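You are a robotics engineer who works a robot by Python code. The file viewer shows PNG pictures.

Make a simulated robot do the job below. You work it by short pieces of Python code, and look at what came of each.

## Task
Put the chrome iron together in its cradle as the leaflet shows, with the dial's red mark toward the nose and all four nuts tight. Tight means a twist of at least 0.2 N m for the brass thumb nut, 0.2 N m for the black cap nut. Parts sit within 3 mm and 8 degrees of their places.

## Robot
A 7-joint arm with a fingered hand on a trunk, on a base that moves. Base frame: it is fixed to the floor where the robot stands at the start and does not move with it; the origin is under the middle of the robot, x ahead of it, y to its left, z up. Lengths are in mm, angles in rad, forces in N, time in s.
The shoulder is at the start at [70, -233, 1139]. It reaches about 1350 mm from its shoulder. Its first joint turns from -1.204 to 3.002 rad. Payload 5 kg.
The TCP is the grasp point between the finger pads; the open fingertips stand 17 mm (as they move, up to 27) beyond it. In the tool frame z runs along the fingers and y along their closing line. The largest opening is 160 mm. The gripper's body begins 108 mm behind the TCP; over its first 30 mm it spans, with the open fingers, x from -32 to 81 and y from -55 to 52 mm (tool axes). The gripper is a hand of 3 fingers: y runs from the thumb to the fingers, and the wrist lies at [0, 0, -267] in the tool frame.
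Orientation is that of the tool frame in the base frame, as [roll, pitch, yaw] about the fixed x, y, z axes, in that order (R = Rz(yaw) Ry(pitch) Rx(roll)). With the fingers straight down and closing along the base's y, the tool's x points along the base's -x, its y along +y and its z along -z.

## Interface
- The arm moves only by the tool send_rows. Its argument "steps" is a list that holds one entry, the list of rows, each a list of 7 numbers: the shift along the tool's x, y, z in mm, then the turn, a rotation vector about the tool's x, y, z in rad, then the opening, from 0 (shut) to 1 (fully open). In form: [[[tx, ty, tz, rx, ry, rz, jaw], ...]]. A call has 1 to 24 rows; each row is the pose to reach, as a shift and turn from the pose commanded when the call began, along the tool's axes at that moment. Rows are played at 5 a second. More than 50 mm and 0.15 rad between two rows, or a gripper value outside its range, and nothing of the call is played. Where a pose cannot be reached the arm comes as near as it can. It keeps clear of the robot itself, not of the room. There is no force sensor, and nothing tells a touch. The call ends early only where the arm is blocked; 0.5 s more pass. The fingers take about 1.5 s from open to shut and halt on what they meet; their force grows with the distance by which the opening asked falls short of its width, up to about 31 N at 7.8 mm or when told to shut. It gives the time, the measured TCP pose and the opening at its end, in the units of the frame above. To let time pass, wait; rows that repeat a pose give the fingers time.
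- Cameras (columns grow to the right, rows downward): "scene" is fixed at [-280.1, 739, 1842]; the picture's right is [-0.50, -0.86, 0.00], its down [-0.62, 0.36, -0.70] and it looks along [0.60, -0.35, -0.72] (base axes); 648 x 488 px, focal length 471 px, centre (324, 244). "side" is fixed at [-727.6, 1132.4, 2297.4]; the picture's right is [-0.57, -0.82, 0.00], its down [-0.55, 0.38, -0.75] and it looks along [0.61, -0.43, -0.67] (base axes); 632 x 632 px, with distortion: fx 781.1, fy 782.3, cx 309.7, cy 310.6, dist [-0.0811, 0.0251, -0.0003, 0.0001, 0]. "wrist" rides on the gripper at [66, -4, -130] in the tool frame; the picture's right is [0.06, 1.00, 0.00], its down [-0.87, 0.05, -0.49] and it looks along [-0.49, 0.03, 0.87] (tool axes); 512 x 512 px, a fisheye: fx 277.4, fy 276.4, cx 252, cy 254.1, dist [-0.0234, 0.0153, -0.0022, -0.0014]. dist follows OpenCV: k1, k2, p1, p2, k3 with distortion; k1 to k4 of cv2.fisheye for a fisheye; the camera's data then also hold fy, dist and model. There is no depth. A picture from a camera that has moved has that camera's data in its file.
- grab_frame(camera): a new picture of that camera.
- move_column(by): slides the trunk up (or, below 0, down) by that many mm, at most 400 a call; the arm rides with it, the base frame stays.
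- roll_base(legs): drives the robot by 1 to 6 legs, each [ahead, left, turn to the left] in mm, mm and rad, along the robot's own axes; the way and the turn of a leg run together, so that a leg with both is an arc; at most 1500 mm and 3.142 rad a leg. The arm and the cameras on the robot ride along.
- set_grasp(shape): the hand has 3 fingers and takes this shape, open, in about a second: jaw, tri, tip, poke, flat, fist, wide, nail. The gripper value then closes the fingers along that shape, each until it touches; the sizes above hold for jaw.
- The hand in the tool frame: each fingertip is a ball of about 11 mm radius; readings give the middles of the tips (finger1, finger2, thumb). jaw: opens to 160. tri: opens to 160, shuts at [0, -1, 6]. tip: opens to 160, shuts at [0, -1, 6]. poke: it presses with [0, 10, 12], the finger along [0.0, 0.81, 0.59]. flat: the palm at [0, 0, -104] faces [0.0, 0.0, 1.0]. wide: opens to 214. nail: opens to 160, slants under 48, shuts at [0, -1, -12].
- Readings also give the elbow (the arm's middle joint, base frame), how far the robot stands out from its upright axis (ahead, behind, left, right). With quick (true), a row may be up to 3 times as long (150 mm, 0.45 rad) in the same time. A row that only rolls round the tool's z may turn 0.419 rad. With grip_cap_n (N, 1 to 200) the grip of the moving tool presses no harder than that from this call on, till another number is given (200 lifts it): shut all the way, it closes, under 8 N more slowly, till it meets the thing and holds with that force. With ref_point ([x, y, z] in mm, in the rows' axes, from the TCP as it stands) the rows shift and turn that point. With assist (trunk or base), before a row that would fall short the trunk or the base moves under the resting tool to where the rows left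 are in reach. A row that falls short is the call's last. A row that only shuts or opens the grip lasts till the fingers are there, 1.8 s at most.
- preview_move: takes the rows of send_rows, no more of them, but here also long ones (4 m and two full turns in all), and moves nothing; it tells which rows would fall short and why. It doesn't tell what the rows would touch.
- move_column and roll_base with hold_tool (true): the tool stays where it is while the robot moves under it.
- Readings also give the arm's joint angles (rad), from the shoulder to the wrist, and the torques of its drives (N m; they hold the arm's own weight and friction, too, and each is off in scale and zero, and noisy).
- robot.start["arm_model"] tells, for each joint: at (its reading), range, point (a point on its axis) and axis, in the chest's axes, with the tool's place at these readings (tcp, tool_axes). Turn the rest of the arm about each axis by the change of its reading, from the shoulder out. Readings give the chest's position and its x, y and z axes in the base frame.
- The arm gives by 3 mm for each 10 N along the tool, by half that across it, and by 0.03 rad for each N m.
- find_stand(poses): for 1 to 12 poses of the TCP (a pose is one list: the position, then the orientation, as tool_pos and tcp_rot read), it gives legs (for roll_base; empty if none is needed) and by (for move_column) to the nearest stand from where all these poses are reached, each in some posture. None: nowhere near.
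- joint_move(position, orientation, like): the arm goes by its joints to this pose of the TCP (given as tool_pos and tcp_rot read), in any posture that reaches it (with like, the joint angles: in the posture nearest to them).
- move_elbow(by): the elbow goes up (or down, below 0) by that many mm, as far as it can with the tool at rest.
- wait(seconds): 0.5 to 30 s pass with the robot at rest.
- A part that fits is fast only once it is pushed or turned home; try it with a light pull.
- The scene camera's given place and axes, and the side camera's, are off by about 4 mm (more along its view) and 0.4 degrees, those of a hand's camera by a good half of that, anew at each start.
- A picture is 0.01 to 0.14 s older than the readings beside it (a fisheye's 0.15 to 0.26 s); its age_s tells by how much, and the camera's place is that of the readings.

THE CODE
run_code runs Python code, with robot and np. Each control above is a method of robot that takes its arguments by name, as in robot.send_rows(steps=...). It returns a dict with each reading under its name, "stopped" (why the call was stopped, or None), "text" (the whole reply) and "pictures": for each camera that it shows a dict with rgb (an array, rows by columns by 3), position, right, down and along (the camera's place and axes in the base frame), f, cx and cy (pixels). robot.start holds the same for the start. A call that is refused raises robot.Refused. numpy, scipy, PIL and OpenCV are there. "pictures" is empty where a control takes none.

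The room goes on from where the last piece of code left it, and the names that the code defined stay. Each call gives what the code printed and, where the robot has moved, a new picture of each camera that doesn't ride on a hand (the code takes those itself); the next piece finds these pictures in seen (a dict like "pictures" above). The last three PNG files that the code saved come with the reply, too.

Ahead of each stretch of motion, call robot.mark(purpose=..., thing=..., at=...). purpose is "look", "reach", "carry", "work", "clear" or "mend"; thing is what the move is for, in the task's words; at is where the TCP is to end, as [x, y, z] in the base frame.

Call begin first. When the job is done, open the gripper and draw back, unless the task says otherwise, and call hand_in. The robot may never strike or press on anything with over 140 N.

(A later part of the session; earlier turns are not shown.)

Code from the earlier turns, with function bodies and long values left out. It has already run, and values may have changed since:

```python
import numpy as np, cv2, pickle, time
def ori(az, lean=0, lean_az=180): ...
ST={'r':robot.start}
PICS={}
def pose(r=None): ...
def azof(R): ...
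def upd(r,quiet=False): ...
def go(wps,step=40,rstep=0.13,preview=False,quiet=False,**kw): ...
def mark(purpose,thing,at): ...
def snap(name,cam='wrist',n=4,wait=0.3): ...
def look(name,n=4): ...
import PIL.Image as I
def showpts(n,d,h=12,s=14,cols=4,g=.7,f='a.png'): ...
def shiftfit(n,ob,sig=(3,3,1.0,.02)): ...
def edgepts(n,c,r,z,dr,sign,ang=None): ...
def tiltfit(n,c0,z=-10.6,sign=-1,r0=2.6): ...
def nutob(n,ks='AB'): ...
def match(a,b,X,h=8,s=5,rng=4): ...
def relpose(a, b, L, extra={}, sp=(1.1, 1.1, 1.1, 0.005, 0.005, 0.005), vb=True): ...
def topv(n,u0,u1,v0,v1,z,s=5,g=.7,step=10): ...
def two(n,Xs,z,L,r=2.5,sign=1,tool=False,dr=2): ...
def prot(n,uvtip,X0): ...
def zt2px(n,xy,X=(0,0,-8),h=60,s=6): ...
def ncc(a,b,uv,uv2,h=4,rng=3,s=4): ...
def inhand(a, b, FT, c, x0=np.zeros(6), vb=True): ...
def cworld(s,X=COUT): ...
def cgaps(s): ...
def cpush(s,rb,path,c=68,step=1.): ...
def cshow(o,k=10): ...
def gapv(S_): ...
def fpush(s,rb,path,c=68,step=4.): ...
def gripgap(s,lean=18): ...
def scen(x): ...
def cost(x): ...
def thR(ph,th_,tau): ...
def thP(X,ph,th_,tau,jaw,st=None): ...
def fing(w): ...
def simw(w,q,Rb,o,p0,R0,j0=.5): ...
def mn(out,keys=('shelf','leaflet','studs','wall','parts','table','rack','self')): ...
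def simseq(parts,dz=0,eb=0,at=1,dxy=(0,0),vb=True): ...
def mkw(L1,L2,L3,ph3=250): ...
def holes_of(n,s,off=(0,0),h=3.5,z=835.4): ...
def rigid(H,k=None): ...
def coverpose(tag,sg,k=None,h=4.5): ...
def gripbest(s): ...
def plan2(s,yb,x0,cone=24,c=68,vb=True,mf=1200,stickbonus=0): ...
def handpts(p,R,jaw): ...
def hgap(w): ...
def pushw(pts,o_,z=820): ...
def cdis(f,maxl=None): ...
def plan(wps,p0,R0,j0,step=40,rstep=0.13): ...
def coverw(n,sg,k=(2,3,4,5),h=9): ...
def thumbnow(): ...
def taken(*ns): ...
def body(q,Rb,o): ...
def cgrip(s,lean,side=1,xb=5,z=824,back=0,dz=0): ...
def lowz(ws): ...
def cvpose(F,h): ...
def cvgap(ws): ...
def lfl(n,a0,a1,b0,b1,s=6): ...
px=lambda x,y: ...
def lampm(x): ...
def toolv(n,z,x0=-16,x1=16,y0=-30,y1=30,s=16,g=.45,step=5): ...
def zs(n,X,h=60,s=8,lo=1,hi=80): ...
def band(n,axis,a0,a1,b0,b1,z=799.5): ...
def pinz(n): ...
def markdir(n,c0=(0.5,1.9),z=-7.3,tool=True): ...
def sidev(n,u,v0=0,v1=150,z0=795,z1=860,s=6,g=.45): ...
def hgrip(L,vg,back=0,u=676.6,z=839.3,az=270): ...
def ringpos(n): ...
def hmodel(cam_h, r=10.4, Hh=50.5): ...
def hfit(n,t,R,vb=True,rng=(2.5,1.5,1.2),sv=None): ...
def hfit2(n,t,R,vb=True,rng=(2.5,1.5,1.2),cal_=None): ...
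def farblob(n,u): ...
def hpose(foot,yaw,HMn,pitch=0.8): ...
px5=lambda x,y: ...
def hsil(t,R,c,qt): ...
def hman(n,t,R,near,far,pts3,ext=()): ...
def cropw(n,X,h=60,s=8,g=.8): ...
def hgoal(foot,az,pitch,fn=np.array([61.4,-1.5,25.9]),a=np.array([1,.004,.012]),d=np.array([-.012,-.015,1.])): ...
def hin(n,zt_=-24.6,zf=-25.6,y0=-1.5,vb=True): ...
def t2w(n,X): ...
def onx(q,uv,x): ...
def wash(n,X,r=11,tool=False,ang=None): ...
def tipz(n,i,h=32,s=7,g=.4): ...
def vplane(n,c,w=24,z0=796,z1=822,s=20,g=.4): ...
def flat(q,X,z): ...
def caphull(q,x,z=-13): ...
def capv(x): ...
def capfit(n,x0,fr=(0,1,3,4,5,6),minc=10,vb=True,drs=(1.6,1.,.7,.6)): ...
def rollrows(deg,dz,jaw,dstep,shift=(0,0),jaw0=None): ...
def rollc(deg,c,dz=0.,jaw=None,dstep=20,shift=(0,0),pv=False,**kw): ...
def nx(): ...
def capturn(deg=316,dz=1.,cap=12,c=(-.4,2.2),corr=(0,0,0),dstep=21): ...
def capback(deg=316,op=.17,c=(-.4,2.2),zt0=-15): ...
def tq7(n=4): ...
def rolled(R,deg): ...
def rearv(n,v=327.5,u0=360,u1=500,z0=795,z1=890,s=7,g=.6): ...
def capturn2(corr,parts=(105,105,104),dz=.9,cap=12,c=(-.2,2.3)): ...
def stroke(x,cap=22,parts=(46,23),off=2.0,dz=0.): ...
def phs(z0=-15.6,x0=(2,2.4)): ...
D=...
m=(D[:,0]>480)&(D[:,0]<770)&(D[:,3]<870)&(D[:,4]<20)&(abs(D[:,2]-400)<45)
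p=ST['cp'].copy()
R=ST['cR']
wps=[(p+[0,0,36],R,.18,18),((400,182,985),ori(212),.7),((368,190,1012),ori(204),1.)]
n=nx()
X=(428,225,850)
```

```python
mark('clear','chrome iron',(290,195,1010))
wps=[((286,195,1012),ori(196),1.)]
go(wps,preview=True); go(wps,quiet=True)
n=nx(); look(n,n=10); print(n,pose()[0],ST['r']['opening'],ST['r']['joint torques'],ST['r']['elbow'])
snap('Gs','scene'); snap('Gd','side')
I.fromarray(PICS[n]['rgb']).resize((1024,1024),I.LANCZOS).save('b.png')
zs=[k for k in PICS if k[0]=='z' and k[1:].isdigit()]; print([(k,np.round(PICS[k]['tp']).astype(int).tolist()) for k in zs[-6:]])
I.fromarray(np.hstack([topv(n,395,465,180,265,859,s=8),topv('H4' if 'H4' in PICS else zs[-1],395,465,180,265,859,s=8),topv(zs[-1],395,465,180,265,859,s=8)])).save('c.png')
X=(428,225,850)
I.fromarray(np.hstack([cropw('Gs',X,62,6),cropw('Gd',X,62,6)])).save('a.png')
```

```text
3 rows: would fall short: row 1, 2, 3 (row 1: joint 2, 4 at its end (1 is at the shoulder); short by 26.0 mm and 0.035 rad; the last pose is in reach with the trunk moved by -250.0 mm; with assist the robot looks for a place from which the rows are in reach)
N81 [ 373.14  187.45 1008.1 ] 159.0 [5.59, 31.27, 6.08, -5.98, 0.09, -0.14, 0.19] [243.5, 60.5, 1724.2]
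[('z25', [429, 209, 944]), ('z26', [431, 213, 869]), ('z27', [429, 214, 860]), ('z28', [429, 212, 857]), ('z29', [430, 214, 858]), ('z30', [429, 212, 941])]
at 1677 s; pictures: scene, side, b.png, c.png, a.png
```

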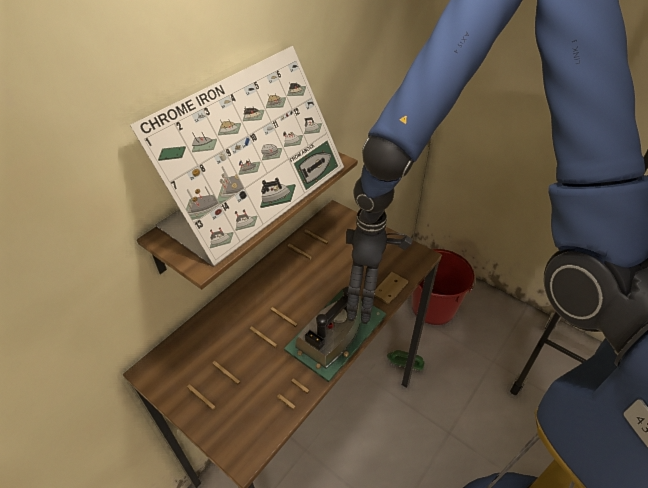

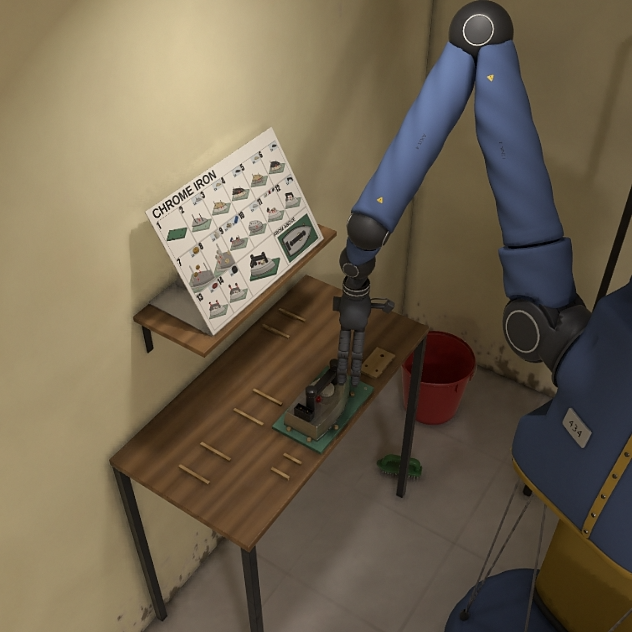

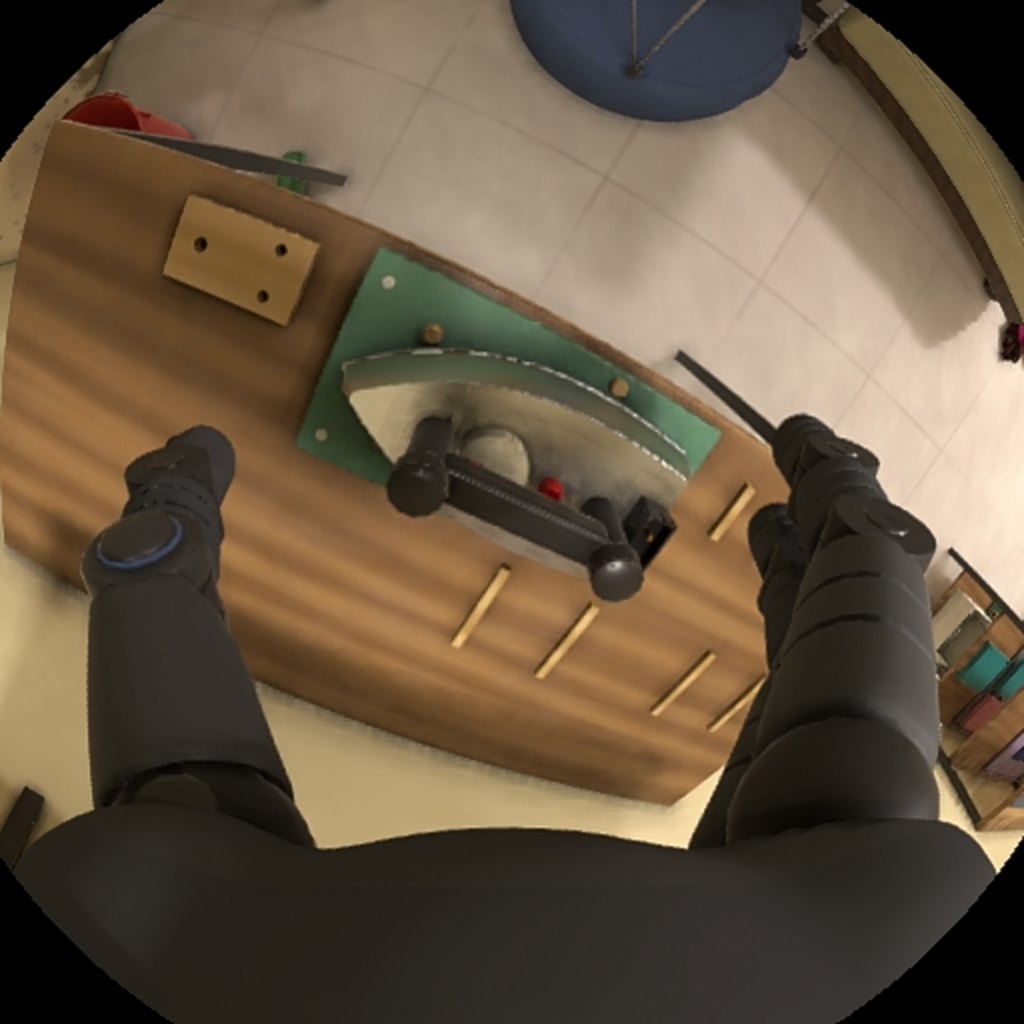

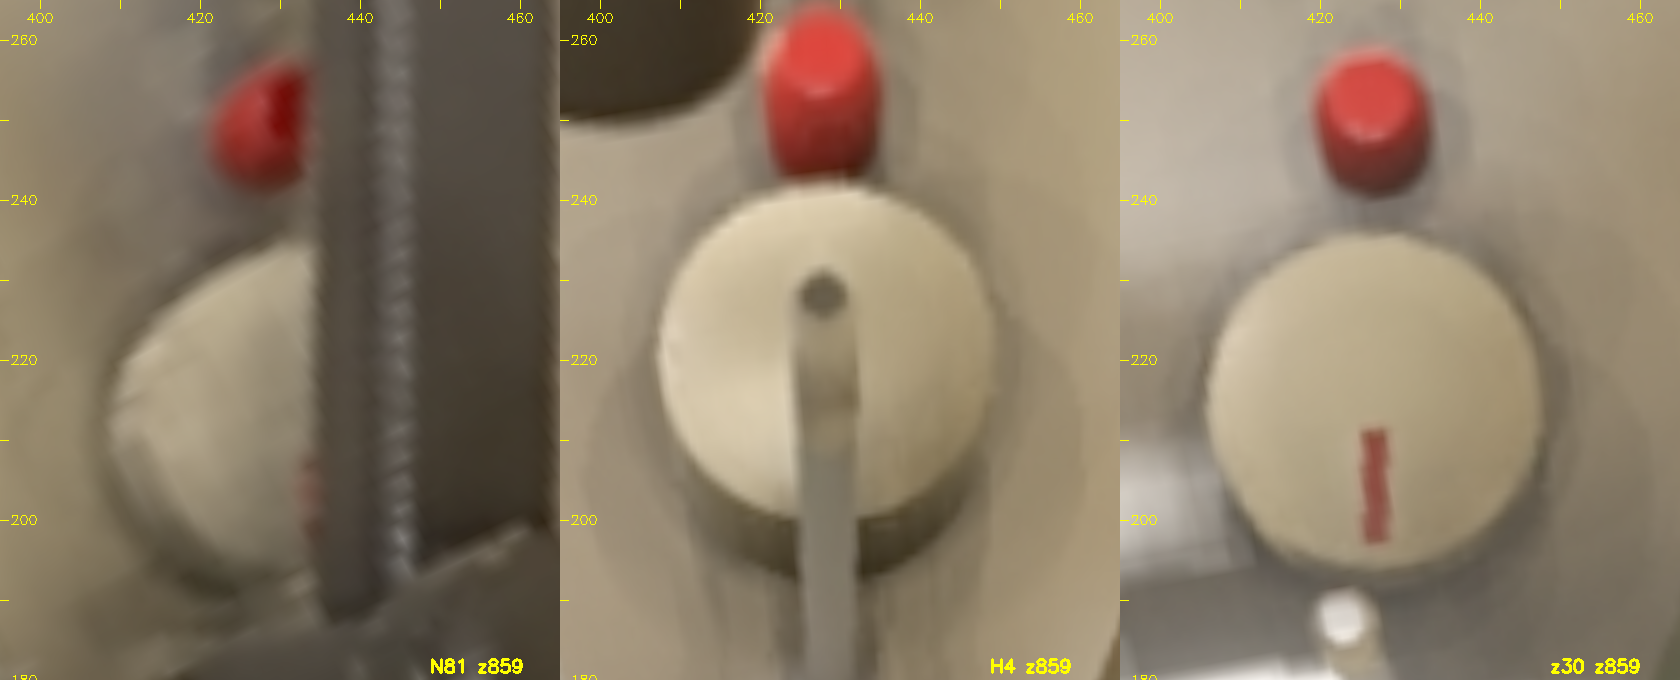

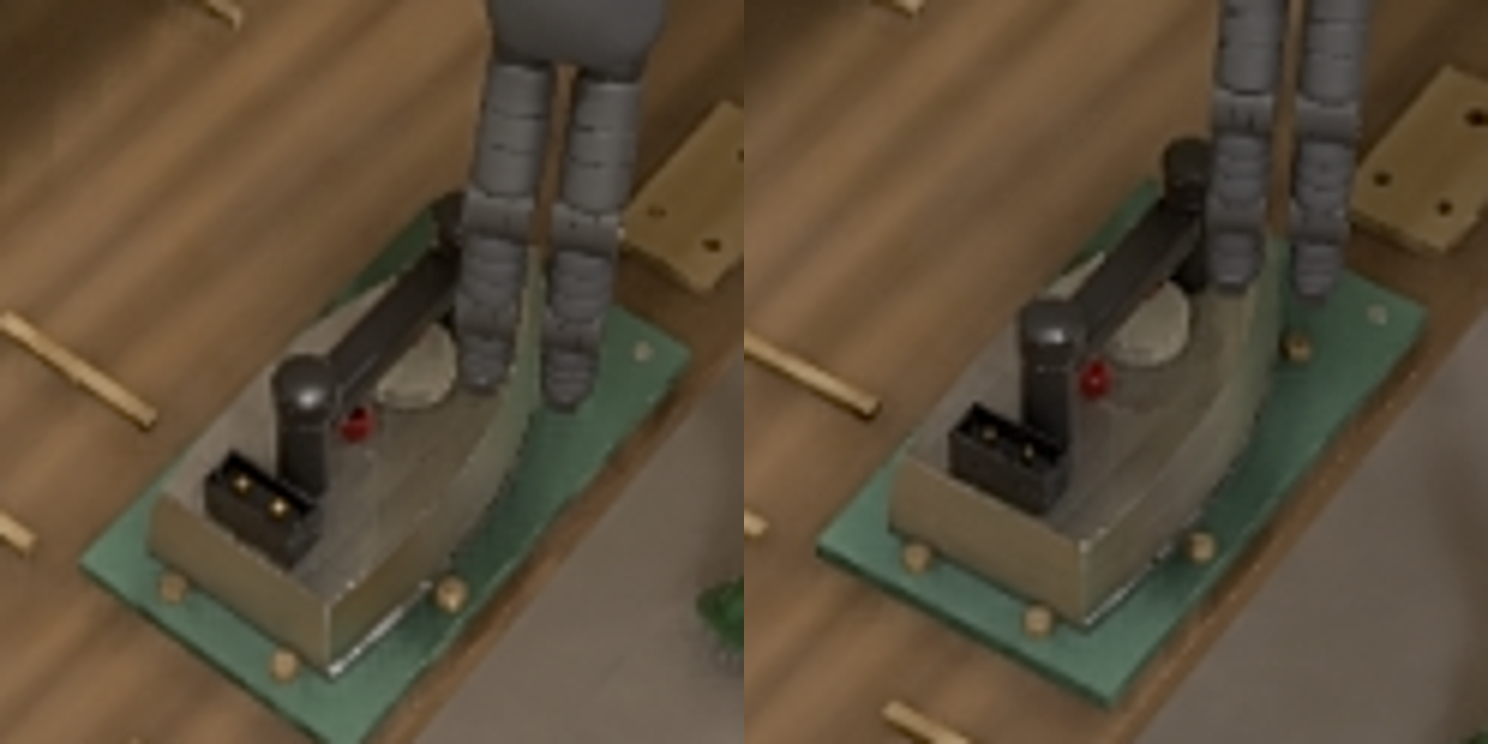

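```python
mark('clear','chrome iron',(373,187,1118))
r=robot.move_column(by=110); upd(r,True); print(r['stopped'],pose()[0],r['opening'],r['joint torques'])
snap('Hs','scene'); snap('Hd','side'); n=nx(); snap(n,wait=0,n=6)
X=(428,225,850)
I.fromarray(np.hstack([cropw('Hs',X,62,6),cropw('Hd',X,62,6)])).save('a.png')
I.fromarray(np.hstack([PICS['D0' if 'D0' in PICS else [k for k in PICS if k.rstrip('0123456789')=='D'][0]]['rgb'].astype(np.uint8),PICS['Hd']['rgb'].astype(np.uint8)])).save('b.png')
```

```text
None [ 373.24  186.87 1117.2 ] 159.0 [4.97, 30.31, 6.49, -5.71, -0.08, -0.11, 0.1]
at 1679 s; pictures: scene, side, a.png, b.png
```

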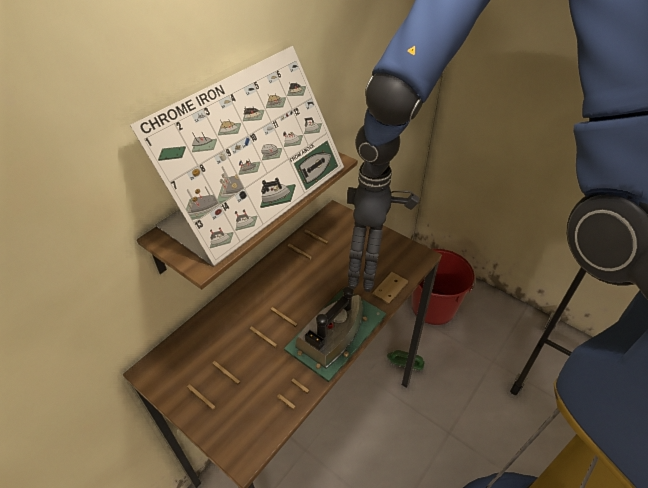

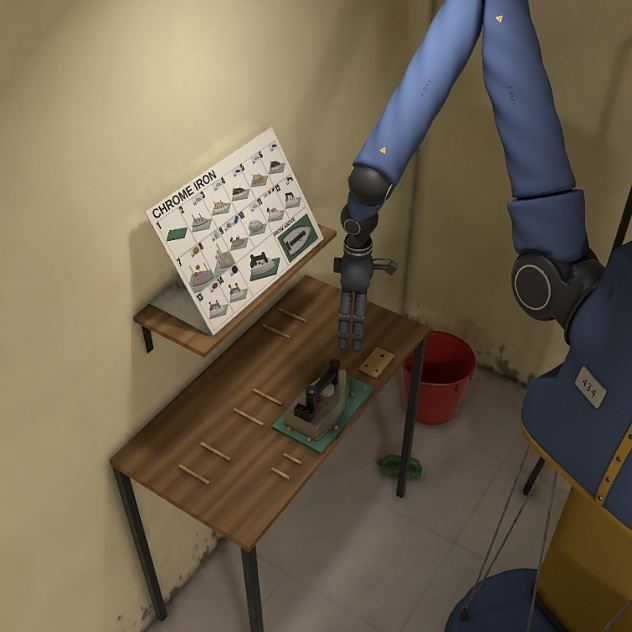

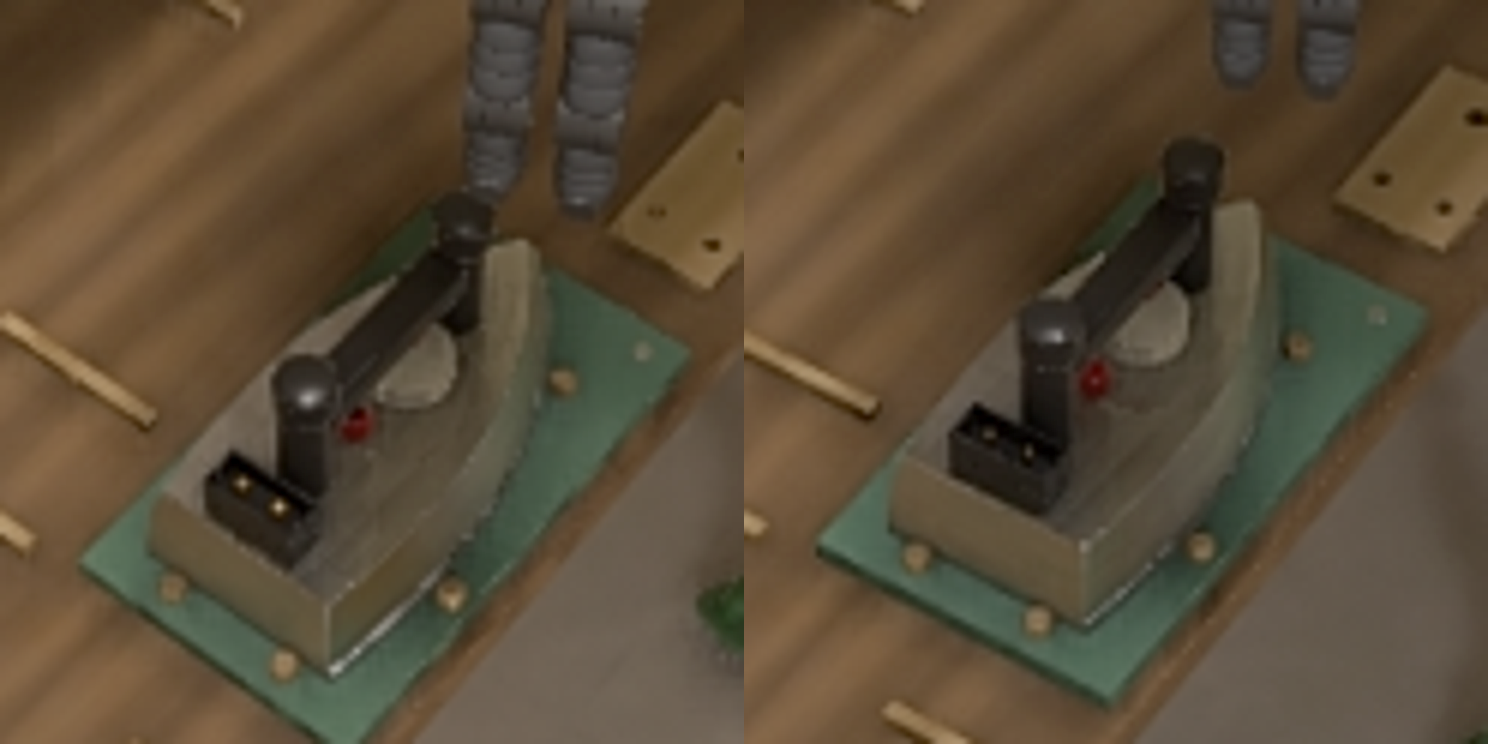

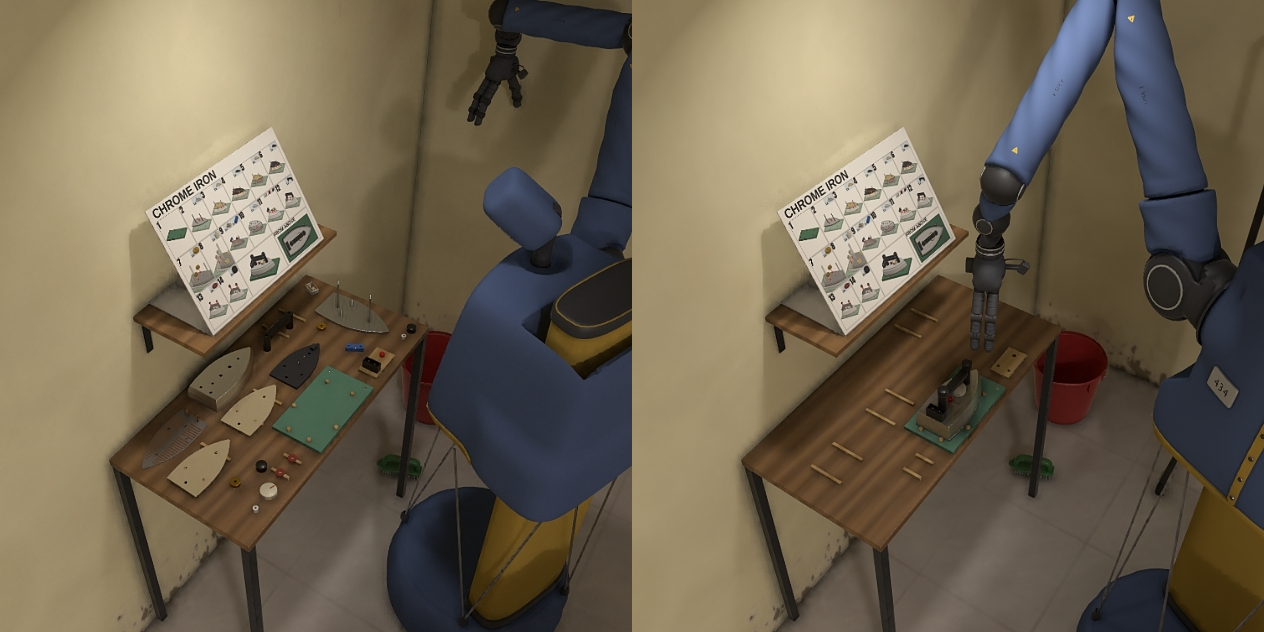

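Request:
hand_in()

```text
Handed in.
```

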